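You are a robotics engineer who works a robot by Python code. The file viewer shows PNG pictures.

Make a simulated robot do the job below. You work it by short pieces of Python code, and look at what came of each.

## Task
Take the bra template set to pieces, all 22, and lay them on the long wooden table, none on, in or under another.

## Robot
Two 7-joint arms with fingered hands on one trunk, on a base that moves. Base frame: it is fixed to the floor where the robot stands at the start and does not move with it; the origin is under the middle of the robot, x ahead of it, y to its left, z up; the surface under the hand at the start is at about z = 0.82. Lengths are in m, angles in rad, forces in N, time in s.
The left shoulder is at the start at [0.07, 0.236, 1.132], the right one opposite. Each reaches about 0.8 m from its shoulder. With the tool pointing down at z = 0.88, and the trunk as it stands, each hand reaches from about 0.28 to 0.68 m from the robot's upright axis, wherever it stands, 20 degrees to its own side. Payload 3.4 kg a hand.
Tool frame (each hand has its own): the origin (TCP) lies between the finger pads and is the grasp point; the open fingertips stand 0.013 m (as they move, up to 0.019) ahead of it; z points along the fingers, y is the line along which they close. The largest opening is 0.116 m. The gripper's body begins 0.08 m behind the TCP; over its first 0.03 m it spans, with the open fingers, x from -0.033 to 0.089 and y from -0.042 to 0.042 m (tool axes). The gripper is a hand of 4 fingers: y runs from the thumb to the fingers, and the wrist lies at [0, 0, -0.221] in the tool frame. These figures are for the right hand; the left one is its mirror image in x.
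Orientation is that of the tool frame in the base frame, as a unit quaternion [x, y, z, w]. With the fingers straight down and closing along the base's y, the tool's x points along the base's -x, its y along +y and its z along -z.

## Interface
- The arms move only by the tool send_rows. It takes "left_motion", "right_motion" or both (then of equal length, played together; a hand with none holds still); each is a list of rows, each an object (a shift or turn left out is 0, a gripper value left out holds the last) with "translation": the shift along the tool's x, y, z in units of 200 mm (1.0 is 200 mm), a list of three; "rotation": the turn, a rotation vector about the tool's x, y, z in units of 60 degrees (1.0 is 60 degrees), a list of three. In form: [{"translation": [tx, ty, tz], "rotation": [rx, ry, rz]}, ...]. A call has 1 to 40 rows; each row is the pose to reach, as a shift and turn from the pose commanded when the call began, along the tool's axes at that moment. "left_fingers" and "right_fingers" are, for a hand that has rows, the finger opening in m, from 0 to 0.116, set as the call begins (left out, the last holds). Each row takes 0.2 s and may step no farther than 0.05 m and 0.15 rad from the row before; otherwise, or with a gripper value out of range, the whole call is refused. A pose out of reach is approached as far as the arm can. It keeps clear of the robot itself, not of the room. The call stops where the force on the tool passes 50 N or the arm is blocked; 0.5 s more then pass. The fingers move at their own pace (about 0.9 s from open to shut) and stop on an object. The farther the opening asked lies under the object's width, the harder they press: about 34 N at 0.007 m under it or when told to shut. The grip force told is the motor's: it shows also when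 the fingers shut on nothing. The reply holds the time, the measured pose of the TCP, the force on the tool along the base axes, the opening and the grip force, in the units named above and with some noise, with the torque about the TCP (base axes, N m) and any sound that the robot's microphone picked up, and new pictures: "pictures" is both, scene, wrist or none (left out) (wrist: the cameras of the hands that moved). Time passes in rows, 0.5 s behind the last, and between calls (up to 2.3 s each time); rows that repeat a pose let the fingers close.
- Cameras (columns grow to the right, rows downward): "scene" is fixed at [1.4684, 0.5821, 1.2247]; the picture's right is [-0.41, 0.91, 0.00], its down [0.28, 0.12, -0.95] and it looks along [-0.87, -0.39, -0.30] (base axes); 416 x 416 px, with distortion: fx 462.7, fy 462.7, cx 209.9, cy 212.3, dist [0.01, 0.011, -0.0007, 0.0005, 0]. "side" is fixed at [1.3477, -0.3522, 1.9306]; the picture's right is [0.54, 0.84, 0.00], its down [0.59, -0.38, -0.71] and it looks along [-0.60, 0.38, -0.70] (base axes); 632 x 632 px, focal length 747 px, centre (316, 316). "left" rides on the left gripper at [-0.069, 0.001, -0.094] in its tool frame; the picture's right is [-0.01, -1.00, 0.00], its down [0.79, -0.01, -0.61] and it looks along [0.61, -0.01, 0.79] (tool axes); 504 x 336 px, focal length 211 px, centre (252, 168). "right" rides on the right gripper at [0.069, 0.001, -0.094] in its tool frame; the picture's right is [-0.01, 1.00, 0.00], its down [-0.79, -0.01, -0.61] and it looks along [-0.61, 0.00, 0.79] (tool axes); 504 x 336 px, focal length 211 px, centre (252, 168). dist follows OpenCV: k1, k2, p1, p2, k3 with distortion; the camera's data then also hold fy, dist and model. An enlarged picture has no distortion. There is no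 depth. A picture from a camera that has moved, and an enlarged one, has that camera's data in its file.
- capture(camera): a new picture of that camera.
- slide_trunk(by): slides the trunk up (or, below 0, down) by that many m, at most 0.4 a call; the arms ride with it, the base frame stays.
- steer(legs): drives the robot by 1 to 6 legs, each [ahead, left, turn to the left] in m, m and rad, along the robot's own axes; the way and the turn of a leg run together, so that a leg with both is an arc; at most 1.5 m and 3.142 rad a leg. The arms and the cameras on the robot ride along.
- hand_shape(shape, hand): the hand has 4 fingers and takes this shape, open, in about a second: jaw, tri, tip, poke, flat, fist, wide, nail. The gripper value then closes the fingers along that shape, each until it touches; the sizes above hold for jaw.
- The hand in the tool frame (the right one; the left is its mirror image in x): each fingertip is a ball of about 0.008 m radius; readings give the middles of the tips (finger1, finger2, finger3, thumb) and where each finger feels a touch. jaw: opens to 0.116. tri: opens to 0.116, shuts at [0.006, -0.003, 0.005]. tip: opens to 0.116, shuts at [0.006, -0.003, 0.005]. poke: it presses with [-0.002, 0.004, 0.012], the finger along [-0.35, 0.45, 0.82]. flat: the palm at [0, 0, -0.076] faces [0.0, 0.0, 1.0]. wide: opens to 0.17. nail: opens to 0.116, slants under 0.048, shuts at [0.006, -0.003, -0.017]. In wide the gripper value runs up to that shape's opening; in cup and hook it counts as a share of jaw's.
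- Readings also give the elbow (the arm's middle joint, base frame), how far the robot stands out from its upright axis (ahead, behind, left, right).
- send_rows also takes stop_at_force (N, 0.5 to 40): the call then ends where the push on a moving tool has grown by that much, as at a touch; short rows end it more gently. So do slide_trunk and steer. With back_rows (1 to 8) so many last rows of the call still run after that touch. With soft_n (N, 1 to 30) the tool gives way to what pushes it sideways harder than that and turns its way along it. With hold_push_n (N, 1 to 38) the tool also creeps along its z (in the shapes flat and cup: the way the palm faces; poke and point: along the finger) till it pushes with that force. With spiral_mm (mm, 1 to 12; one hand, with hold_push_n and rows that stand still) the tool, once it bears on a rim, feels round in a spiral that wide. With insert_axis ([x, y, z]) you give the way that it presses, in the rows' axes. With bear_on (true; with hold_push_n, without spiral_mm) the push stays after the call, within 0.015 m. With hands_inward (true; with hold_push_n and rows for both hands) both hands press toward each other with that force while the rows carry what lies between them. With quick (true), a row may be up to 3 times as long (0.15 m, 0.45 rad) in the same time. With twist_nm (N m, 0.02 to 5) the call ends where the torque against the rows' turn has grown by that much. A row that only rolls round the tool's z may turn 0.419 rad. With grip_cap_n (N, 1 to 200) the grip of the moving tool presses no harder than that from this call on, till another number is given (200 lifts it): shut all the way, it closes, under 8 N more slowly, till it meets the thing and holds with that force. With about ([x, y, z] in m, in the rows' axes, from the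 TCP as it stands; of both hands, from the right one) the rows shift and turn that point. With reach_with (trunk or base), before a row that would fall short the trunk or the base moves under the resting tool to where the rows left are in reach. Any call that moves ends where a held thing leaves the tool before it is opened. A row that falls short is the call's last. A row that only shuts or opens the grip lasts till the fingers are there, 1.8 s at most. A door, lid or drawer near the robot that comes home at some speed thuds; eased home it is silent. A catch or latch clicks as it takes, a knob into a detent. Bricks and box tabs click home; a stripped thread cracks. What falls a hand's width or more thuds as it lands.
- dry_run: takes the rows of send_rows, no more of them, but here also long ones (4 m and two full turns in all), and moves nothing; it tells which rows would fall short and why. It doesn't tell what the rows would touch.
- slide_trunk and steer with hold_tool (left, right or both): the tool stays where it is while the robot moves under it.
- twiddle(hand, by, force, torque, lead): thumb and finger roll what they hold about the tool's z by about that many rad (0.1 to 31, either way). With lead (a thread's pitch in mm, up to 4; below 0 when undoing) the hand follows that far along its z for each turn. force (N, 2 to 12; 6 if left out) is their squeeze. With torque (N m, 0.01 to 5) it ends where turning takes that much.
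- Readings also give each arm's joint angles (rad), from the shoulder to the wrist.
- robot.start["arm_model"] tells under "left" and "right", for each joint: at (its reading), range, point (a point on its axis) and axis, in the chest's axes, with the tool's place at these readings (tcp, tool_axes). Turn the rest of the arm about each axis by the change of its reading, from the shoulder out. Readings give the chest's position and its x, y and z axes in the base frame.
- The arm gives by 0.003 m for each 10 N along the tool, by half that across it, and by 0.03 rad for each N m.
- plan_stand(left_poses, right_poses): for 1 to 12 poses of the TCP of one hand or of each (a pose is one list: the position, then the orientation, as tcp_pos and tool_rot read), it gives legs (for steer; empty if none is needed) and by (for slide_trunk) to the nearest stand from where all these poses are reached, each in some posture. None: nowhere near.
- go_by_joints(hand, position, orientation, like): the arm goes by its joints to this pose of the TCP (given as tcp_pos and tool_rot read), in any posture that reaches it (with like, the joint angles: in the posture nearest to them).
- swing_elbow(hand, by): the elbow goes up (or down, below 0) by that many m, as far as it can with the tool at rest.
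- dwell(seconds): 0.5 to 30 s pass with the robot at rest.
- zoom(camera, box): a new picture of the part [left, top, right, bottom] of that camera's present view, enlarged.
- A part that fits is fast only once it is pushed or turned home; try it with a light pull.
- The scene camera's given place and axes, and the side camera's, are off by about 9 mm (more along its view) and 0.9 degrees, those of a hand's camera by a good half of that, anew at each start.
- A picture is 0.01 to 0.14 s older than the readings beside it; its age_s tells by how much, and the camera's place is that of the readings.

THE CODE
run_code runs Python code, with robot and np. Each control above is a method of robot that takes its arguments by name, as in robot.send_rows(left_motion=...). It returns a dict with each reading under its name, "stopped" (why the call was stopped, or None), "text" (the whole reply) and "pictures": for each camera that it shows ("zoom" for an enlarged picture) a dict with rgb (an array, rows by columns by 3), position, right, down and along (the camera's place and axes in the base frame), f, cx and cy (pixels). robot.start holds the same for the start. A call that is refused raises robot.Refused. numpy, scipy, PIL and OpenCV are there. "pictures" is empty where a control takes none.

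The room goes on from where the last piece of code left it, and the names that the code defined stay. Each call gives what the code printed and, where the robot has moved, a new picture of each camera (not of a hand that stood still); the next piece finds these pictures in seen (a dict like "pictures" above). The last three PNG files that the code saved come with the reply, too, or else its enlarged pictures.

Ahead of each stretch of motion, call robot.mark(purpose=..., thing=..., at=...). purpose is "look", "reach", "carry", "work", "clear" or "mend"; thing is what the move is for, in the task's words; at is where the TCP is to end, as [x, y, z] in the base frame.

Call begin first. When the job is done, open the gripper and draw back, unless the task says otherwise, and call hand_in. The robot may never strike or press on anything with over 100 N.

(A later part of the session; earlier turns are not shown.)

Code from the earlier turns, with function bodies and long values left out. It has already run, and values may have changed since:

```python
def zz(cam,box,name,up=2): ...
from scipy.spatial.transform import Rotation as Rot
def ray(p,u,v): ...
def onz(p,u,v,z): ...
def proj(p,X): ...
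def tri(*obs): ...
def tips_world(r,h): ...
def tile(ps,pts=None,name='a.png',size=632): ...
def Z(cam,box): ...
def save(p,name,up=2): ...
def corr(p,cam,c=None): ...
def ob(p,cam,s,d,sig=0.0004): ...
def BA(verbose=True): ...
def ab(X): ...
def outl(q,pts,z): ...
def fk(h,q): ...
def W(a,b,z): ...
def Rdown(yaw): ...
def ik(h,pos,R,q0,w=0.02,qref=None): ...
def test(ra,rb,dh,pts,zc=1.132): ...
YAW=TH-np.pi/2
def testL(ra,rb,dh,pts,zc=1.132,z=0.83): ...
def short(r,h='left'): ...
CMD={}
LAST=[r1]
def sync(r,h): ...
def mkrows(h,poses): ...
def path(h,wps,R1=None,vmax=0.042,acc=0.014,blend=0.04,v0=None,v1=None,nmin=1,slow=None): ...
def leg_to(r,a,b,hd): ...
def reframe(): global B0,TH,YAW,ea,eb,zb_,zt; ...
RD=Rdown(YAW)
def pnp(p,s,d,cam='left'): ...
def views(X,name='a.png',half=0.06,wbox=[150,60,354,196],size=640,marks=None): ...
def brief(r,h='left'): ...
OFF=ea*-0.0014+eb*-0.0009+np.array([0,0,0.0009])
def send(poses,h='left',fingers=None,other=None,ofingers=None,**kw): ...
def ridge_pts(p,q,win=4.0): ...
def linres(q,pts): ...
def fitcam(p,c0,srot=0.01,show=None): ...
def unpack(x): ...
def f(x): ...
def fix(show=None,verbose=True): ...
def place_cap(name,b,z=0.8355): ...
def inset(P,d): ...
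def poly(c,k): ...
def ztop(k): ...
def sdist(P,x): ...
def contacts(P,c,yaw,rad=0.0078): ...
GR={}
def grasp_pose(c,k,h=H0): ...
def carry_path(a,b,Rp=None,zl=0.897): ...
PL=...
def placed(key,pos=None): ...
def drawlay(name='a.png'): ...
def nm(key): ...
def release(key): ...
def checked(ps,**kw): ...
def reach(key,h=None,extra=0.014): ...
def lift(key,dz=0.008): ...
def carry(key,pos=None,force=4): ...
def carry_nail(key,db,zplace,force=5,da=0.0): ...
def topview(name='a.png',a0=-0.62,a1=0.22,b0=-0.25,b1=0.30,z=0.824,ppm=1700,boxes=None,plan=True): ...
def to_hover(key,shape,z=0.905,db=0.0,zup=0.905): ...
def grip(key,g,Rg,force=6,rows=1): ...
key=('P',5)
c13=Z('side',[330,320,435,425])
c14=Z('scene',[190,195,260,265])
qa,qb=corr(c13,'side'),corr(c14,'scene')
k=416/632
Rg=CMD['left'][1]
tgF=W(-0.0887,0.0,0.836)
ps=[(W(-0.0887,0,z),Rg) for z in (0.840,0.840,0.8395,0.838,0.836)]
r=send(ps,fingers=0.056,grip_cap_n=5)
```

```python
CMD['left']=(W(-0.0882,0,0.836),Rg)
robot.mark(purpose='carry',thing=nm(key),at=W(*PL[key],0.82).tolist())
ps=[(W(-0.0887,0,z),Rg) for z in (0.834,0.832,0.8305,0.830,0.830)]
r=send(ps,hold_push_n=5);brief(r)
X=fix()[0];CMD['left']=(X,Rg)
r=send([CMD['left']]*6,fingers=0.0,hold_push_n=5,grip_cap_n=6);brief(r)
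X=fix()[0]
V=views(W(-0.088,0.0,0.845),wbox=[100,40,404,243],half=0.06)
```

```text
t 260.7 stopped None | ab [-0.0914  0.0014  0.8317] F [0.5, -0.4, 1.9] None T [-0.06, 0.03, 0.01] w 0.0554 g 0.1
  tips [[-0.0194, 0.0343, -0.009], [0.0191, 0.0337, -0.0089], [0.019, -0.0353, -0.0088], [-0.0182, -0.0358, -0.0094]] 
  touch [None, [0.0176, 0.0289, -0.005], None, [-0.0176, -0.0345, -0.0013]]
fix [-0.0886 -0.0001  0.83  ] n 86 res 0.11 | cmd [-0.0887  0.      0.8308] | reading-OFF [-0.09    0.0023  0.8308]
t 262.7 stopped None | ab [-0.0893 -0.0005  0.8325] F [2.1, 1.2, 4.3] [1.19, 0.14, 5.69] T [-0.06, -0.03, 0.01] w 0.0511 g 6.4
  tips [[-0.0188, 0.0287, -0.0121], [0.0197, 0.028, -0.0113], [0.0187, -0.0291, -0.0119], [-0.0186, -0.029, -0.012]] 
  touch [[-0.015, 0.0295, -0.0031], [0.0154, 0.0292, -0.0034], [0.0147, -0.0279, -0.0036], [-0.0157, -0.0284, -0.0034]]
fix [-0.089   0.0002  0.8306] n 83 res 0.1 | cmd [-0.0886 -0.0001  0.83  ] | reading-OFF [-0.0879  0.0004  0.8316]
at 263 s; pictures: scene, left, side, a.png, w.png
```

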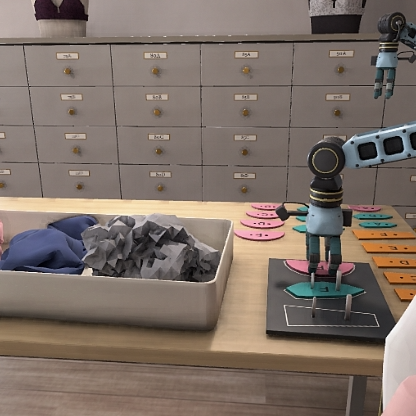

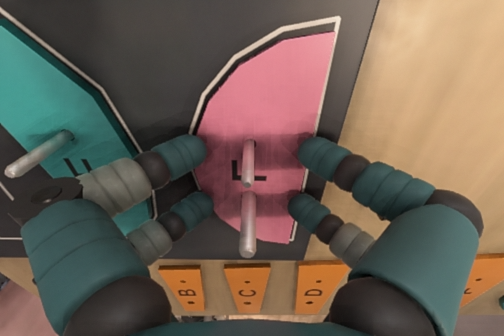

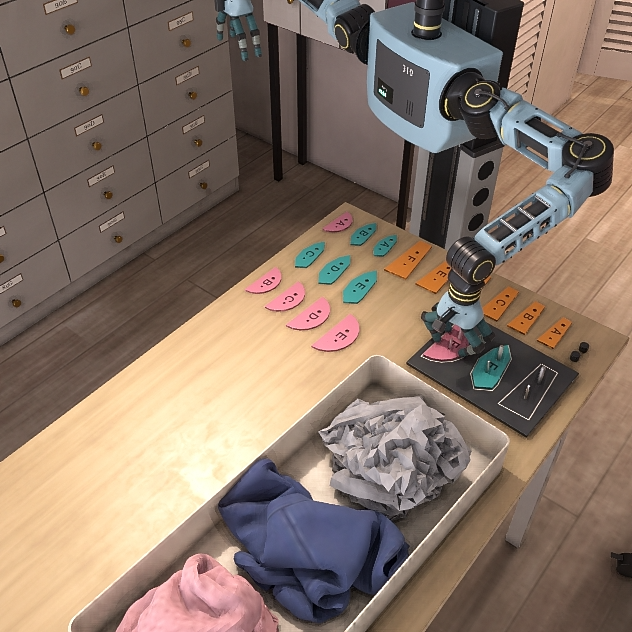

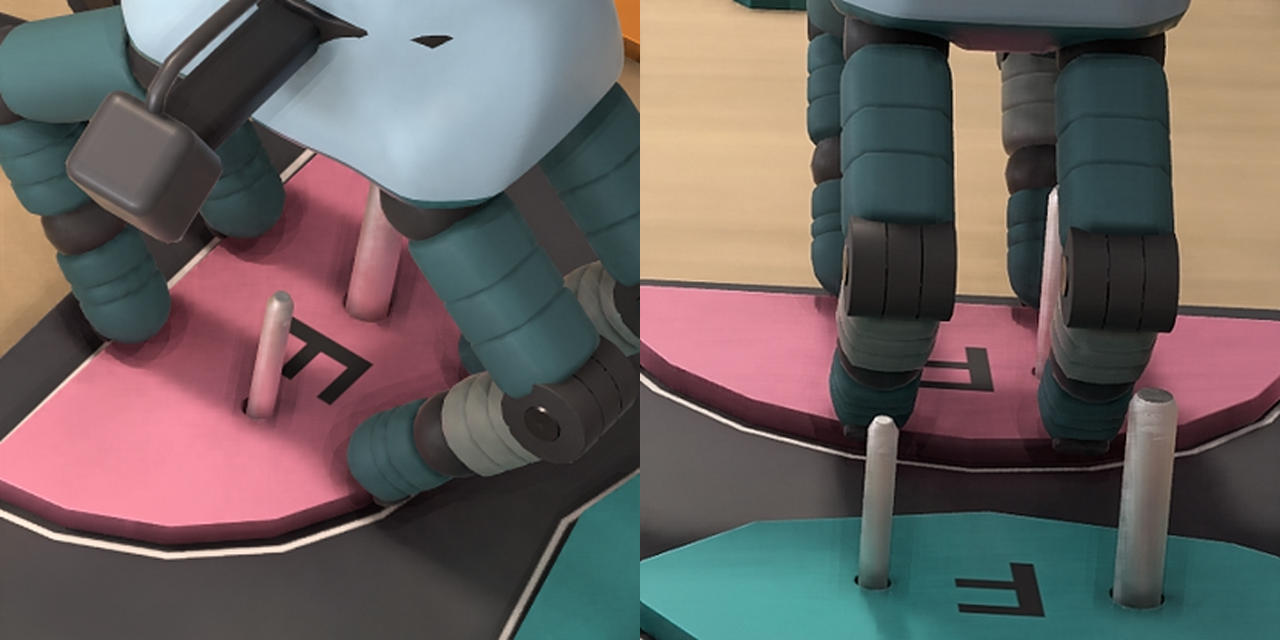

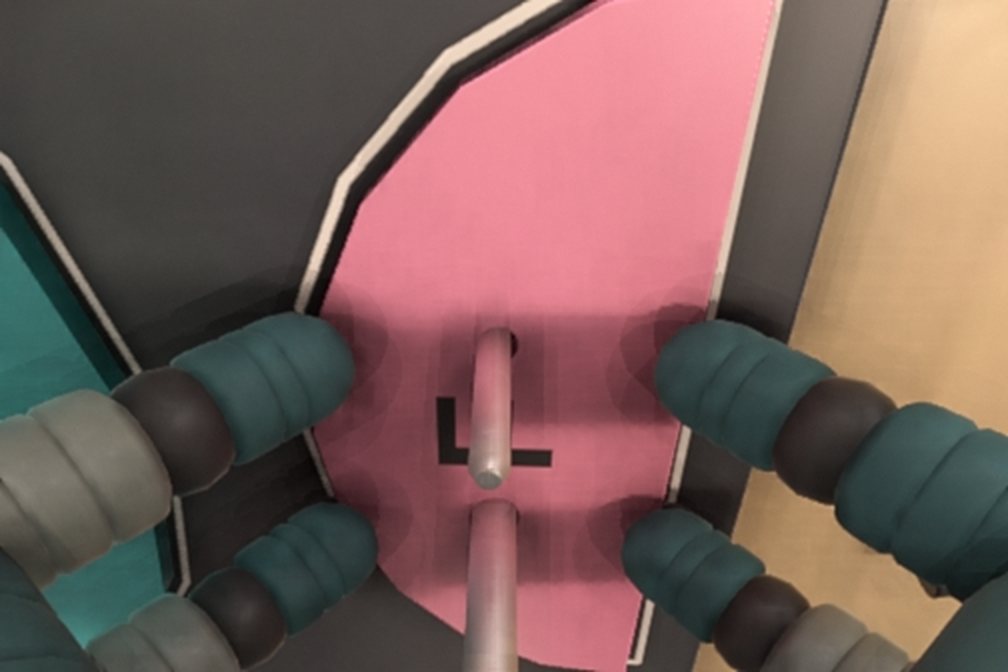

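```python
def carry_nail(key,zplace,zl,zdest,force=6):
    a,b=PL[key];p=ab(CMD['left'][0]);tg=W(a,b,zplace);up=zl-p[2]
    ps=path('left',[W(p[0],p[1],zl+0.014),W(a,b,zdest),tg],None,blend=[0.014,0.035],vmax=0.04,acc=0.014,v0=0.004,v1=0.003,slow=(max(0,up-0.004),0.012,0.002,0.005))
    print(len(ps),[ab(p).round(3).tolist() for p,_ in ps])
    r=checked(ps,grip_cap_n=force);brief(r);return r
CMD['left']=(X+[0,0,-0.0012],Rg)
carry_nail(key,0.8192,0.8775,0.872)
V=views(W(*PL[key],0.84),wbox=[60,20,444,276],half=0.09)
```

```text
12 [[-0.089, 0.0, 0.839], [-0.089, 0.0, 0.85], [-0.089, 0.0, 0.862], [-0.089, 0.0, 0.873], [-0.093, -0.004, 0.889], [-0.112, -0.028, 0.887], [-0.137, -0.057, 0.883], [-0.162, -0.087, 0.878], [-0.186, -0.116, 0.87], [-0.196, -0.128, 0.844], [-0.196, -0.128, 0.826], [-0.196, -0.128, 0.819]]
t 265.5 stopped None | ab [-0.1994 -0.1261  0.8206] F [0.4, 0.1, 1.5] None T [-0.04, 0.02, 0.03] w 0.0512 g 6.1
  tips [[-0.0188, 0.0287, -0.0121], [0.0197, 0.028, -0.0113], [0.0187, -0.0291, -0.0119], [-0.0182, -0.0287, -0.0116]] 
  touch [[-0.0131, 0.0284, -0.0029], [0.0136, 0.0284, -0.0033], [0.0134, -0.0289, -0.0032], [-0.0146, -0.0289, -0.0032]]
at 266 s; pictures: scene, left, side, a.png, w.png
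```

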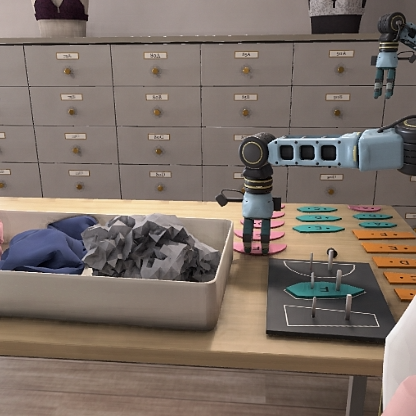

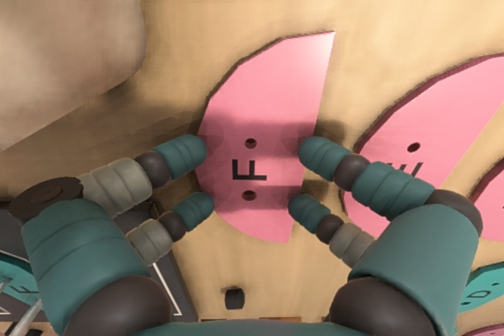

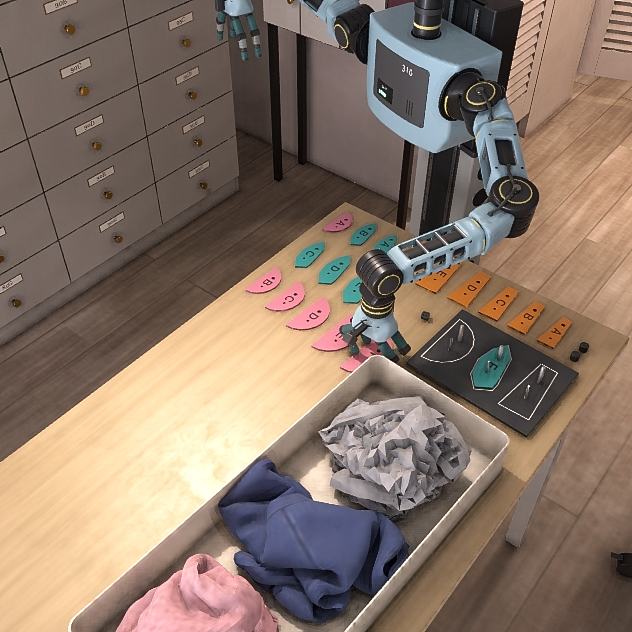

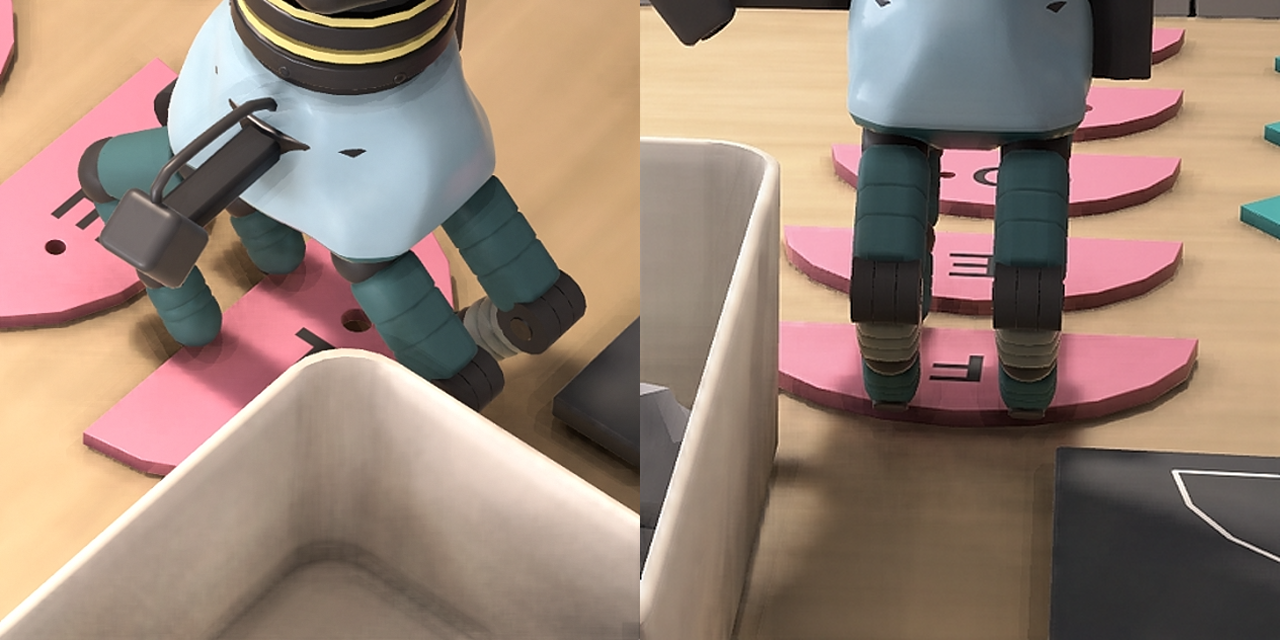

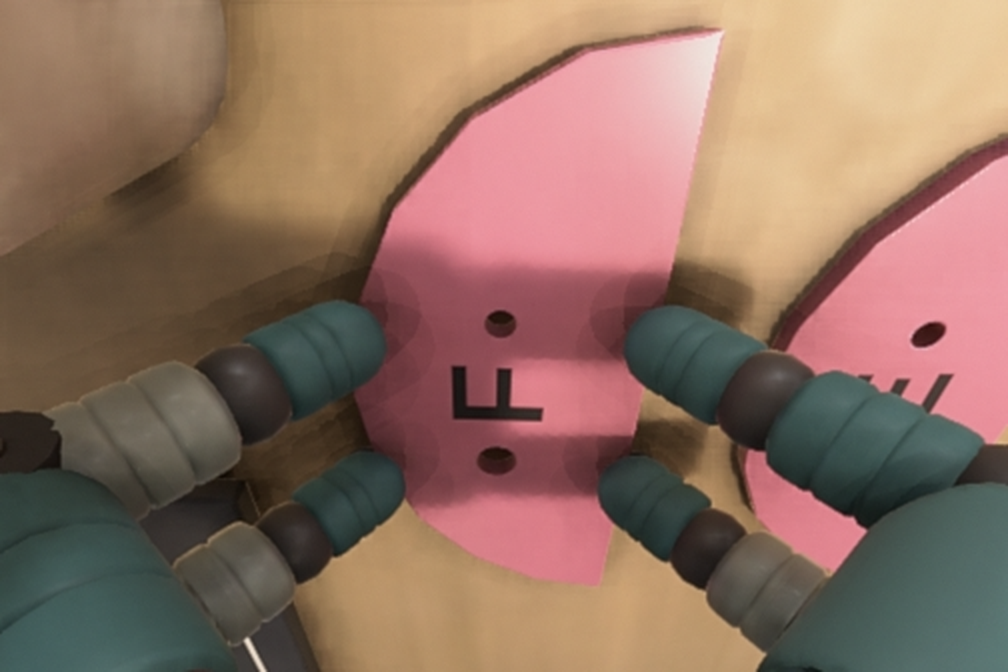

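```python
robot.mark(purpose='clear',thing=nm(key),at=CMD['left'][0].tolist())
r=send([CMD['left']],fingers=0.057);brief(r)
key=('T',5);gc=GR[key]['c'];Rg=Rdown(YAW+GR[key]['yaw']);p=ab(CMD['left'][0])
tg=W(gc[0],-0.002,0.834)
robot.mark(purpose='reach',thing=nm(key),at=W(gc[0],-0.002,0.829).tolist())
ps=path('left',[W(p[0],p[1],0.902),W(gc[0],-0.002,0.912),tg],Rg,blend=[0.035,0.022],vmax=0.04,acc=0.014,v1=0.003,slow=(0,0.008,0.004,0.005))
print([ab(p).round(3).tolist() for p,_ in ps])
r=checked(ps,fingers=0.053);brief(r)
X=fix()[0]
V=views(W(0,0.0,0.845),wbox=[60,20,444,276],half=0.075)
```

```text
t 266.7 stopped None | ab [-0.1996 -0.1257  0.821 ] F [-0.6, -0.4, 4.5] [0.0, 0.0, 3.25] T [0.0, 0.05, -0.04] w 0.0571 g 0.0
  tips [[-0.0197, 0.0343, -0.0079], [0.0188, 0.0343, -0.0081], [0.0184, -0.0337, -0.0078], [-0.0177, -0.0338, -0.0079]] 
  touch [None, [0.0198, 0.033, -0.0007], [0.0177, -0.0284, -0.0035], [-0.0192, -0.0315, -0.0007]]
[[-0.196, -0.128, 0.832], [-0.196, -0.128, 0.856], [-0.191, -0.125, 0.891], [-0.163, -0.106, 0.904], [-0.131, -0.086, 0.905], [-0.1, -0.066, 0.907], [-0.069, -0.046, 0.909], [-0.038, -0.026, 0.91], [-0.007, -0.006, 0.908], [-0.001, -0.002, 0.875], [-0.001, -0.002, 0.851], [-0.001, -0.002, 0.839], [-0.001, -0.002, 0.834]]
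t 267.7 stopped stopped in row 3 (left hand): the held thing left the tool; the commanded pose is now the measured one | ab [-0.1986 -0.1272  0.838 ] F [0.4, -0.2, -0.5] None T [0.01, -0.05, 0.01] w 0.0525 g 6.8
  tips [[-0.0189, 0.0281, -0.011], [0.0191, 0.0291, -0.0101], [0.0195, -0.0286, -0.011], [-0.0177, -0.0299, -0.0097]] 
  touch None
   ['stopped in row 3 (left hand): the held thing left the tool; the commanded pose is now the measured one']
Traceback (most recent call last):
  File "code78", line 9, in <module>
    r=checked(ps,fingers=0.053);brief(r)
  File "code48", line 11, in checked
    if r['stopped'] or 'out of reach' in r['text']: brief(r);raise RuntimeError('stopped')
                                                             ^^^^^^^^^^^^^^^^^^^^^^^^^^^^^
RuntimeError: stopped
at 268 s; pictures: scene, left, side
```

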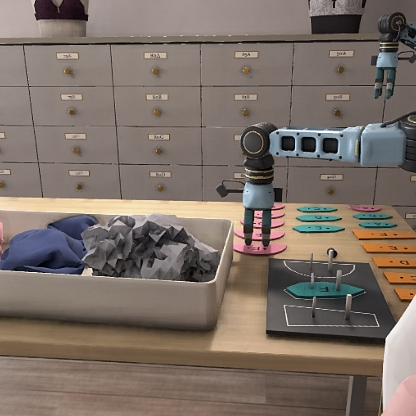

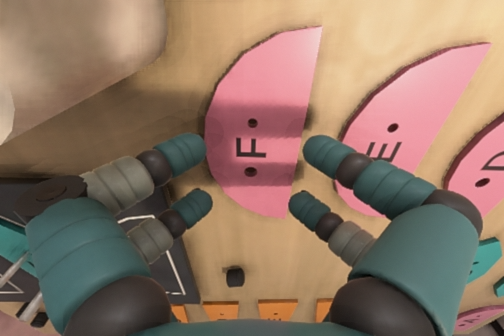

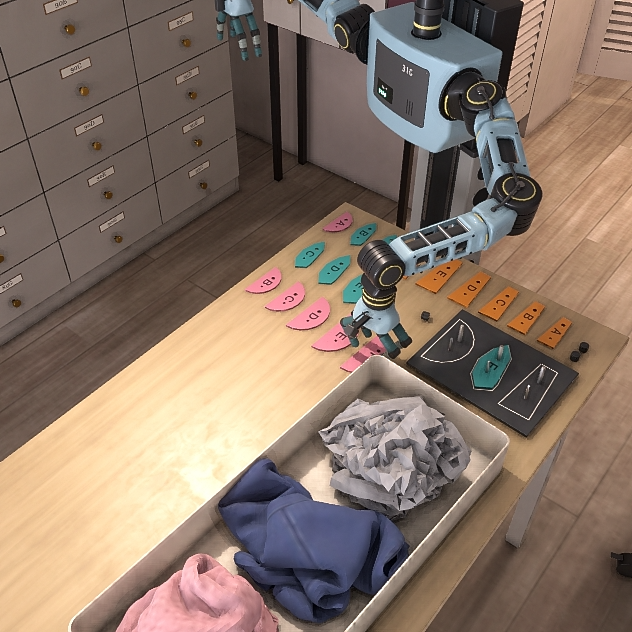

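```python
r=LAST[0];CMD['left']=(np.array(r['left_tcp_pos'])-OFF,Rot.from_quat(r['left_tool_rot']));p=ab(CMD['left'][0])
tg=W(gc[0],-0.002,0.852)
robot.mark(purpose='reach',thing=nm(key),at=W(gc[0],-0.002,0.829).tolist())
ps=path('left',[W(p[0],p[1],0.902),W(gc[0],-0.002,0.912),tg],Rg,blend=[0.03,0.022],vmax=0.04,acc=0.014,v1=0.004)
r=checked(ps);brief(r);print(r['left_tool_rot'],Rg.as_quat())
X=fix()[0]
V=views(W(0,0.0,0.855),wbox=[60,20,444,276],half=0.075)
```

```text
t 271.4 stopped None | ab [-0.0014 -0.0035  0.8521] F [-0.4, 0.0, 0.1] None T [0.01, 0.0, 0.02] w 0.053 g 0.0
  tips [[-0.0186, 0.0333, -0.01], [0.0191, 0.0317, -0.0101], [0.0193, -0.0324, -0.0107], [-0.0178, -0.0337, -0.0098]] 
  touch None
[0.552, 0.834, -0.001, 0.001] [0.5509 0.8345 0.     0.    ]
fix [ 0.0003 -0.0043  0.8513] n 198 res 0.1 | cmd [-0.0009 -0.002   0.852 ] | reading-OFF [-0.     -0.0026  0.8512]
at 271 s; pictures: scene, left, side, a.png, w.png
```

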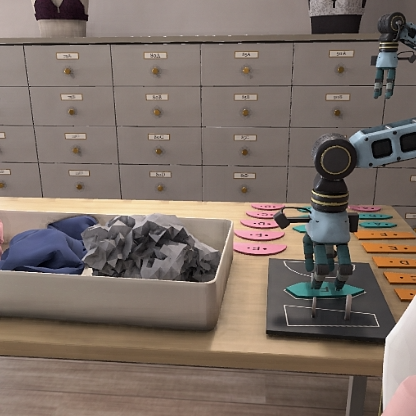

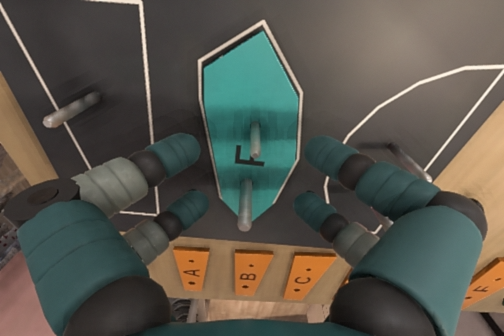

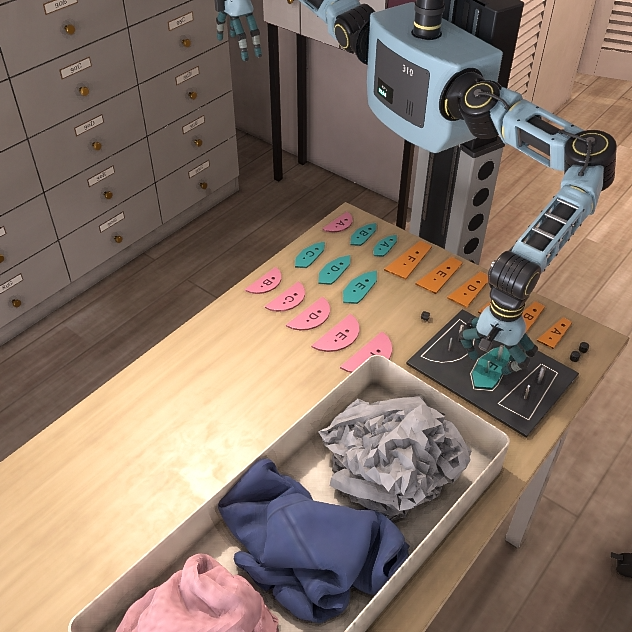

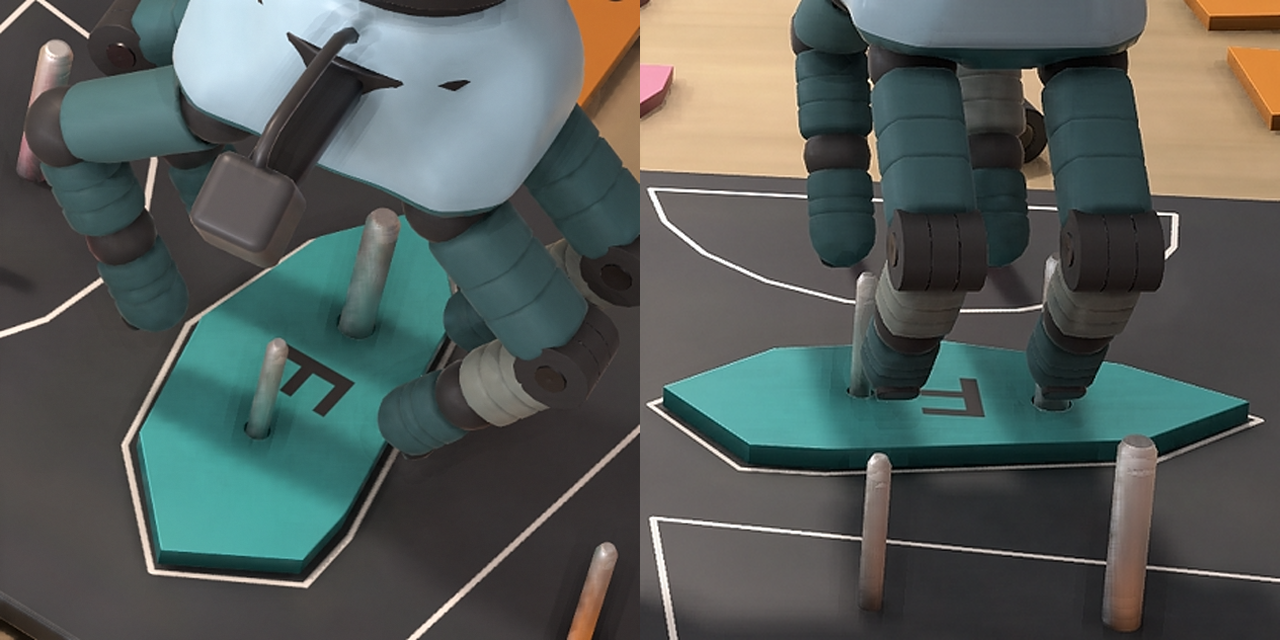

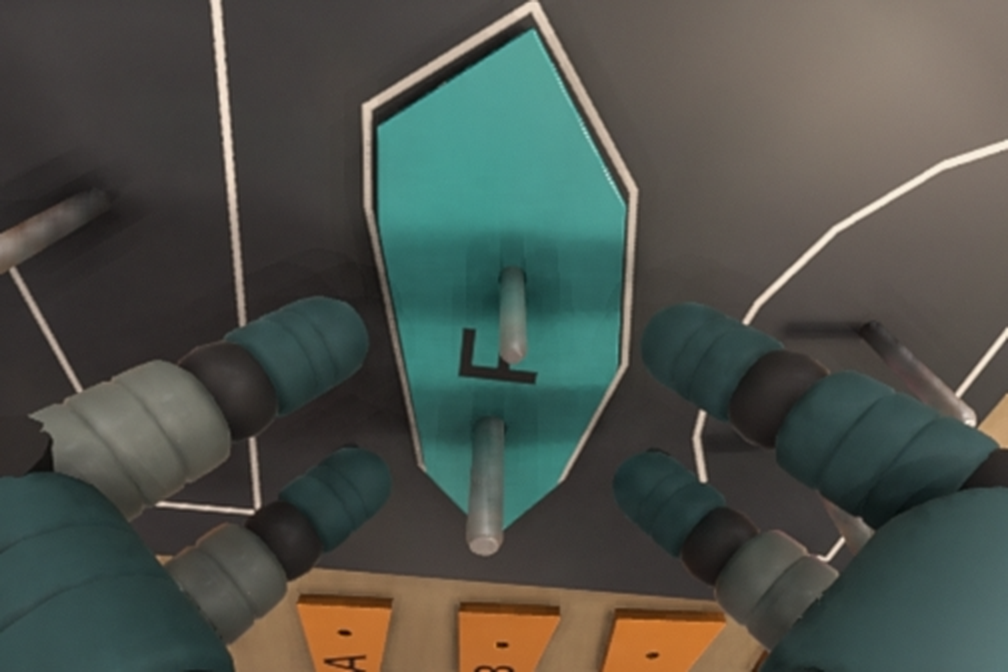

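```python
Kn,e=tri((V[0],547*632/640,378*632/640),(V[1],255*416/640,247*416/640));print('knuckle',ab(Kn),e)
Kt,e=tri((V[0],57*632/640,128*632/640),(V[1],188*416/640,20*416/640));print('thumb knuckle',ab(Kt),e)
assert ab(Kn)[0]<0.071 and ab(Kt)[0]>-0.072
P=poly('T',5);cen=np.array([0.0,-0.003])
for _ in range(5):
    y=contacts(P,cen,GR[key]['yaw'],0.002);cen[0]+=y.mean()
print(cen,y)
CMD['left']=(X,Rg)
ps=path('left',[W(cen[0],cen[1],0.8315)],vmax=0.01,acc=0.005,v1=0.002)
r=send(ps);brief(r)
robot.mark(purpose='carry',thing=nm(key),at=W(*PL[key],0.818).tolist())
ps=[(W(cen[0],cen[1],z),Rg) for z in (0.830,0.8288,0.8285,0.8285)]
r=send(ps,hold_push_n=5);brief(r)
X=fix()[0];CMD['left']=(X,Rg)
r=send([CMD['left']]*6,fingers=0.0,hold_push_n=5,grip_cap_n=6);brief(r)
X=fix()[0]
V=views(W(0,0.0,0.845),wbox=[100,40,404,243],half=0.06)
```

```text
knuckle [ 0.0633 -0.0234  0.9021] [0.0002, 0.0002]
thumb knuckle [-0.0609 -0.0306  0.904 ] [0.0015, 0.0015]
[-0.0005 -0.003 ] [ 0.0278  0.0253 -0.0258 -0.0273]
t 272.8 stopped None | ab [-0.0035 -0.0015  0.8315] F [-0.7, -0.3, -0.4] None T [-0.01, 0.01, -0.01] w 0.053 g 0.0
  tips [[-0.0186, 0.0333, -0.01], [0.0191, 0.0317, -0.0101], [0.0193, -0.0324, -0.0107], [-0.0178, -0.0337, -0.0098]] 
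  touch None
t 273.8 stopped None | ab [-0.0031 -0.0022  0.8285] F [1.4, -1.2, 6.6] None T [-0.02, -0.04, 0.01] w 0.0528 g 0.1
  tips [[-0.0186, 0.0333, -0.01], [0.0193, 0.0328, -0.0114], [0.0193, -0.0324, -0.0107], [-0.0178, -0.0337, -0.0098]] 
  touch [[-0.0163, 0.033, -0.0011], [0.0204, 0.0327, -0.0001], [0.0203, -0.0329, -0.0015], [-0.0232, -0.0326, -0.0007]]
fix [-0.0006 -0.0025  0.8288] n 125 res 0.2 | cmd [-0.0005 -0.003   0.8285] | reading-OFF [-0.0017 -0.0013  0.8276]
t 275.2 stopped None | ab [-0.0026 -0.0018  0.8286] F [2.0, -0.9, 4.1] [0.83, -0.07, 4.09] T [0.06, -0.02, 0.01] w 0.0418 g 6.0
  tips [[-0.0183, 0.0264, -0.015], [0.019, 0.0248, -0.0144], [0.0202, -0.0254, -0.015], [-0.0194, -0.0254, -0.0153]] 
  touch [[-0.0219, 0.0263, -0.0064], [0.0147, 0.0237, -0.0067], [0.0151, -0.0241, -0.0067], [-0.0145, -0.0258, -0.0055]]
fix [-0.0008 -0.0024  0.8273] n 122 res 0.2 | cmd [-0.0006 -0.0025  0.8288] | reading-OFF [-0.0012 -0.0009  0.8277]
at 275 s; pictures: scene, left, side, a.png, w.png
```

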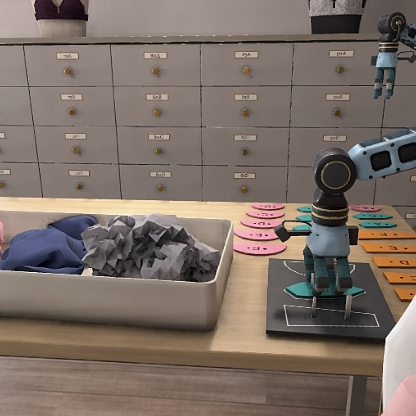

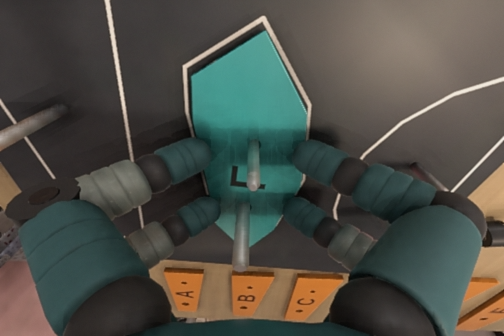

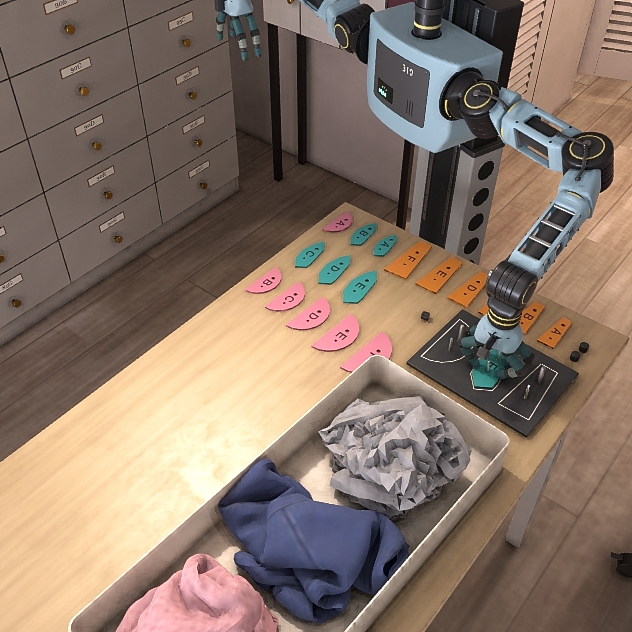

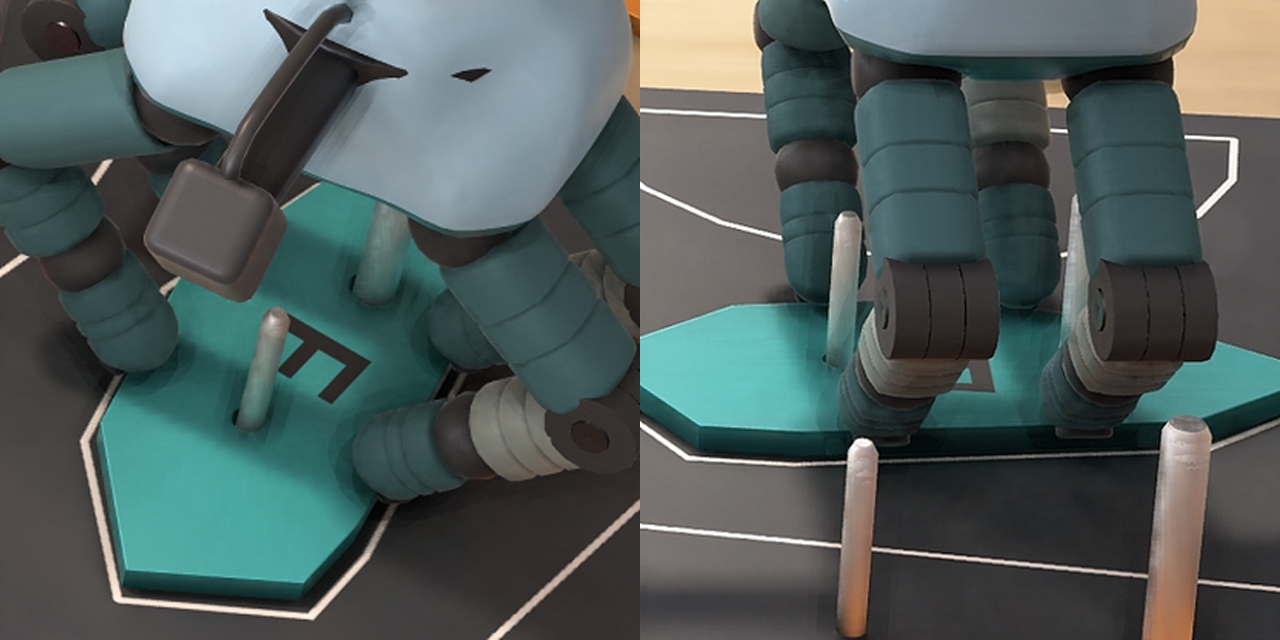

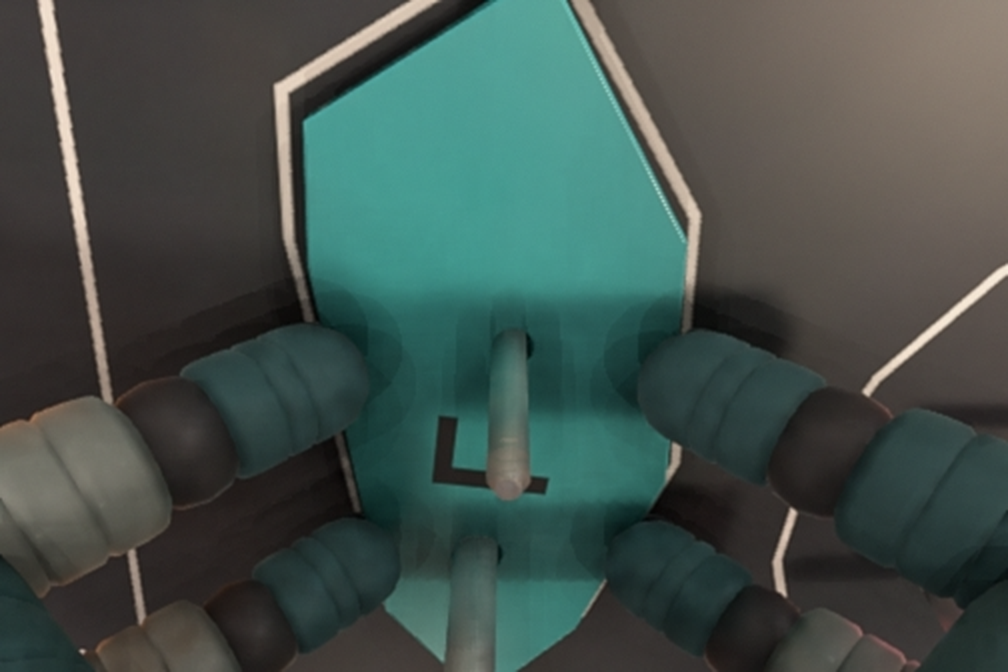

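```python
CMD['left']=(X+[0,0,-0.001],Rg)
old=PL[key];PL[key]=(old[0],old[1]-0.0015)
carry_nail(key,0.8157,0.876,0.879)
PL[key]=old
V=views(W(*PL[key],0.84),wbox=[60,20,444,276],half=0.09)
```

```text
15 [[-0.001, -0.002, 0.835], [-0.001, -0.002, 0.847], [-0.001, -0.002, 0.858], [-0.001, -0.002, 0.87], [-0.003, -0.002, 0.885], [-0.03, -0.0, 0.889], [-0.067, 0.002, 0.887], [-0.105, 0.005, 0.886], [-0.143, 0.008, 0.884], [-0.181, 0.011, 0.882], [-0.219, 0.013, 0.881], [-0.254, 0.016, 0.87], [-0.262, 0.016, 0.84], [-0.262, 0.016, 0.822], [-0.262, 0.016, 0.816]]
t 278.6 stopped None | ab [-0.2627  0.0182  0.8172] F [1.1, -0.8, 3.5] None T [-0.05, -0.08, 0.04] w 0.0418 g 6.1
  tips [[-0.0184, 0.0263, -0.0153], [0.019, 0.0248, -0.0144], [0.0202, -0.0254, -0.015], [-0.0194, -0.0254, -0.0153]] 
  touch [[-0.0221, 0.0249, -0.006], [0.0145, 0.0245, -0.0057], [0.0143, -0.0239, -0.0061], [-0.0136, -0.0262, -0.0063]]
at 279 s; pictures: scene, left, side, a.png, w.png
```

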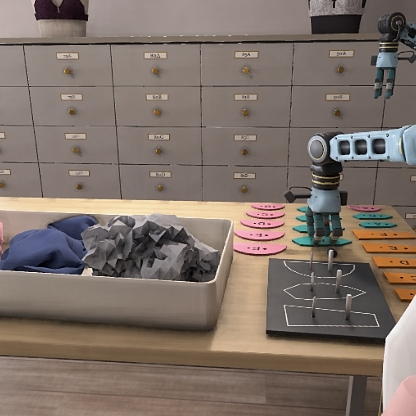

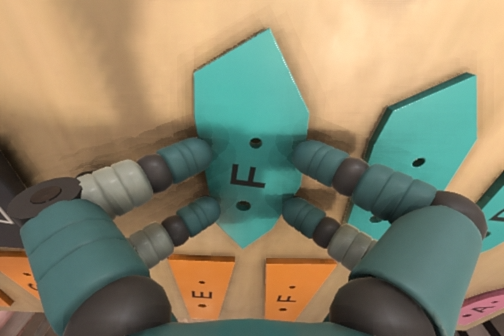

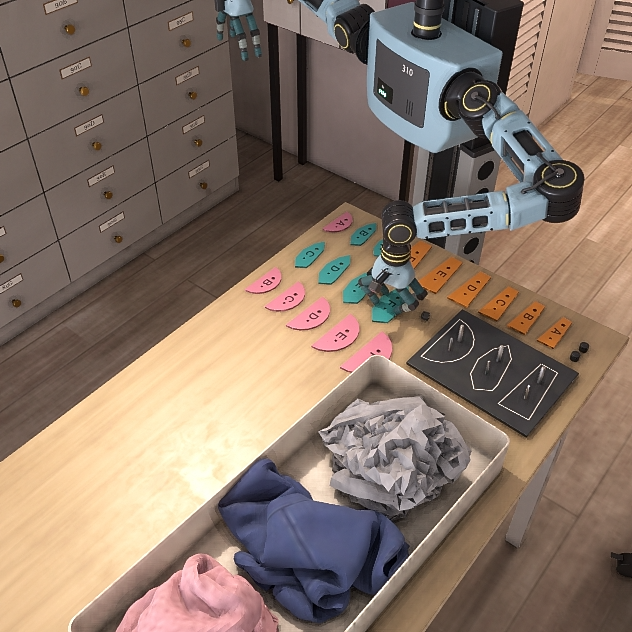

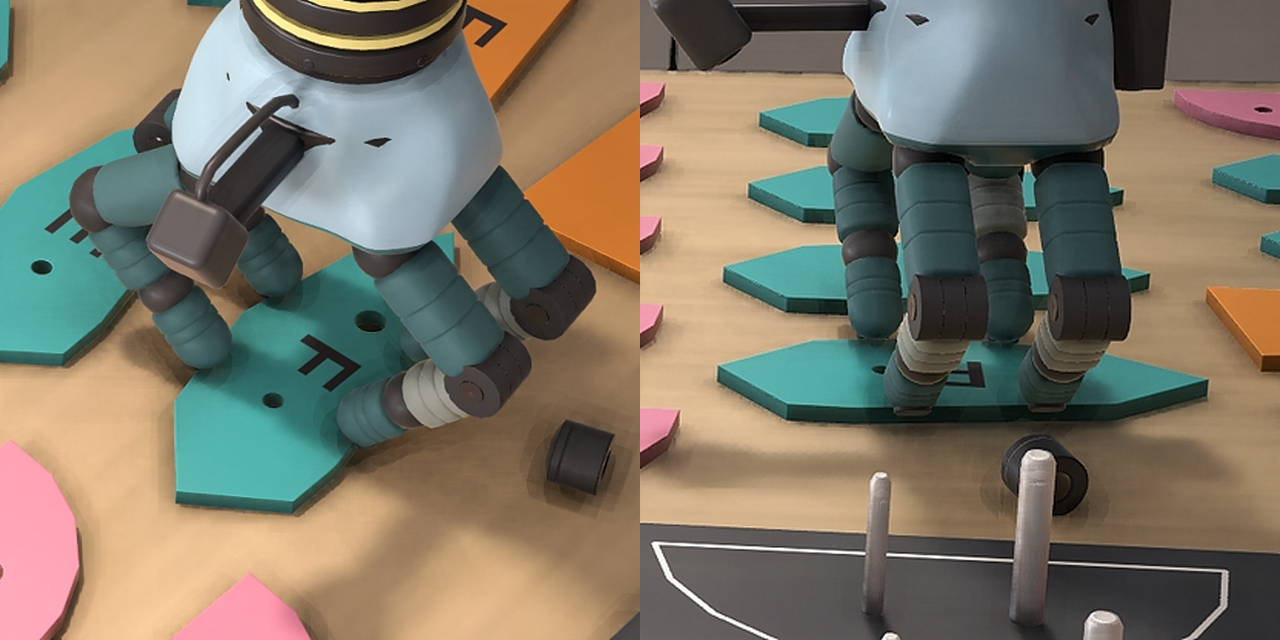

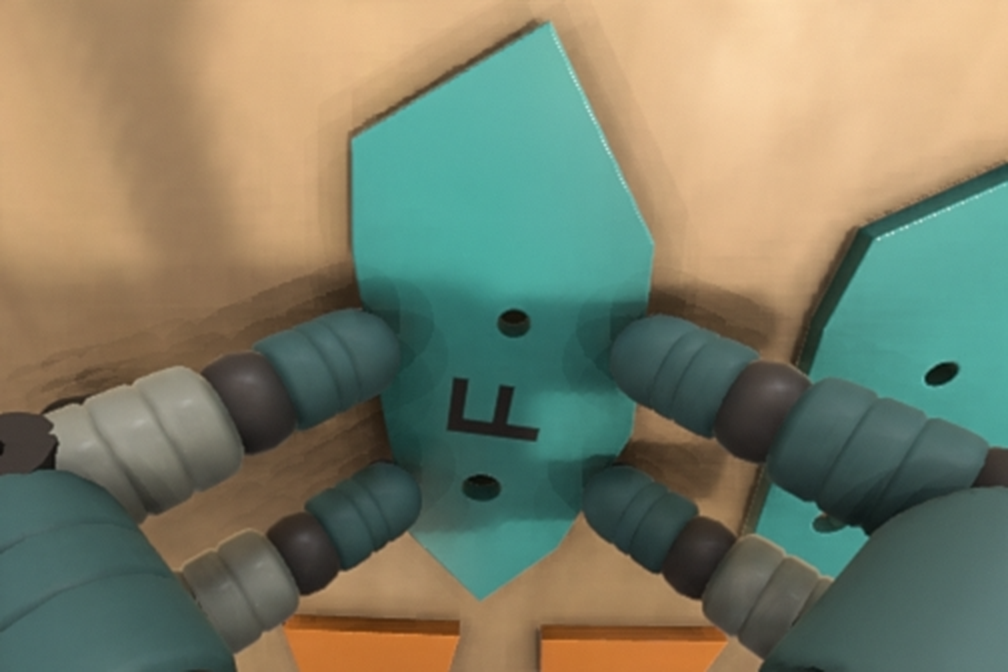

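```python
g0=CMD['left'][0];end=W(-0.06,0.17,1.06)
robot.mark(purpose='clear',thing=nm(key),at=end.tolist())
r=send([(g0+[0,0,z],Rg) for z in (0.001,0.002,0.0025)],fingers=0.054);brief(r)
p=ab(CMD['left'][0])
ps=path('left',[W(p[0],p[1],0.93),end],RD,blend=[0.05],vmax=0.045,acc=0.014,v0=0.005)
d=robot.dry_run(left_motion=mkrows('left',ps));print(d['text'][:200],len(ps))
assert 'every row is in reach' in d['text']
r=send(ps[:3]);brief(r)
if not r['stopped']:
    r=send(ps[3:],fingers=0.116,grip_cap_n=200);brief(r)
topview(plan=False)
w=Z('scene',[225,180,416,371]);save(w,'b.png',3)
```

```text
t 279.8 stopped None | ab [-0.2644  0.0184  0.8201] F [-1.7, -1.1, 5.4] None T [-0.04, -0.22, -0.01] w 0.0556 g 0.0
  tips [[-0.0191, 0.0354, -0.0078], [0.0192, 0.0347, -0.0089], [0.0188, -0.0329, -0.0092], [-0.0196, -0.0342, -0.0091]] 
  touch [[-0.0171, 0.0359, 0.0009], None, None, None]
every row is in reach
left fingertips at the last pose, as now bent (base frame): [[0.654, 0.603, 1.068], [0.644, 0.64, 1.069], [0.578, 0.621, 1.07], [0.588, 0.584, 1.069]] 12
t 281.0 stopped None | ab [-0.2636  0.0191  0.8861] F [0.2, 0.1, 0.7] None T [0.03, 0.03, 0.0] w 0.0541 g 0.0
  tips [[-0.0183, 0.0345, -0.0102], [0.0191, 0.034, -0.0098], [0.0196, -0.0343, -0.0103], [-0.019, -0.0331, -0.0109]] 
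  touch None
t 283.4 stopped None | ab [-0.0623  0.1726  1.0594] F [-0.1, -0.1, 0.0] None T [0.01, -0.03, -0.01] w 0.1159 g 0.0
  tips [[-0.0187, 0.0663, 0.0048], [0.0192, 0.0657, 0.0047], [0.0193, -0.0657, 0.0049], [-0.0174, -0.0655, 0.004]] 
  touch None
at 283 s; pictures: scene, left, side, a.png, b.png
```

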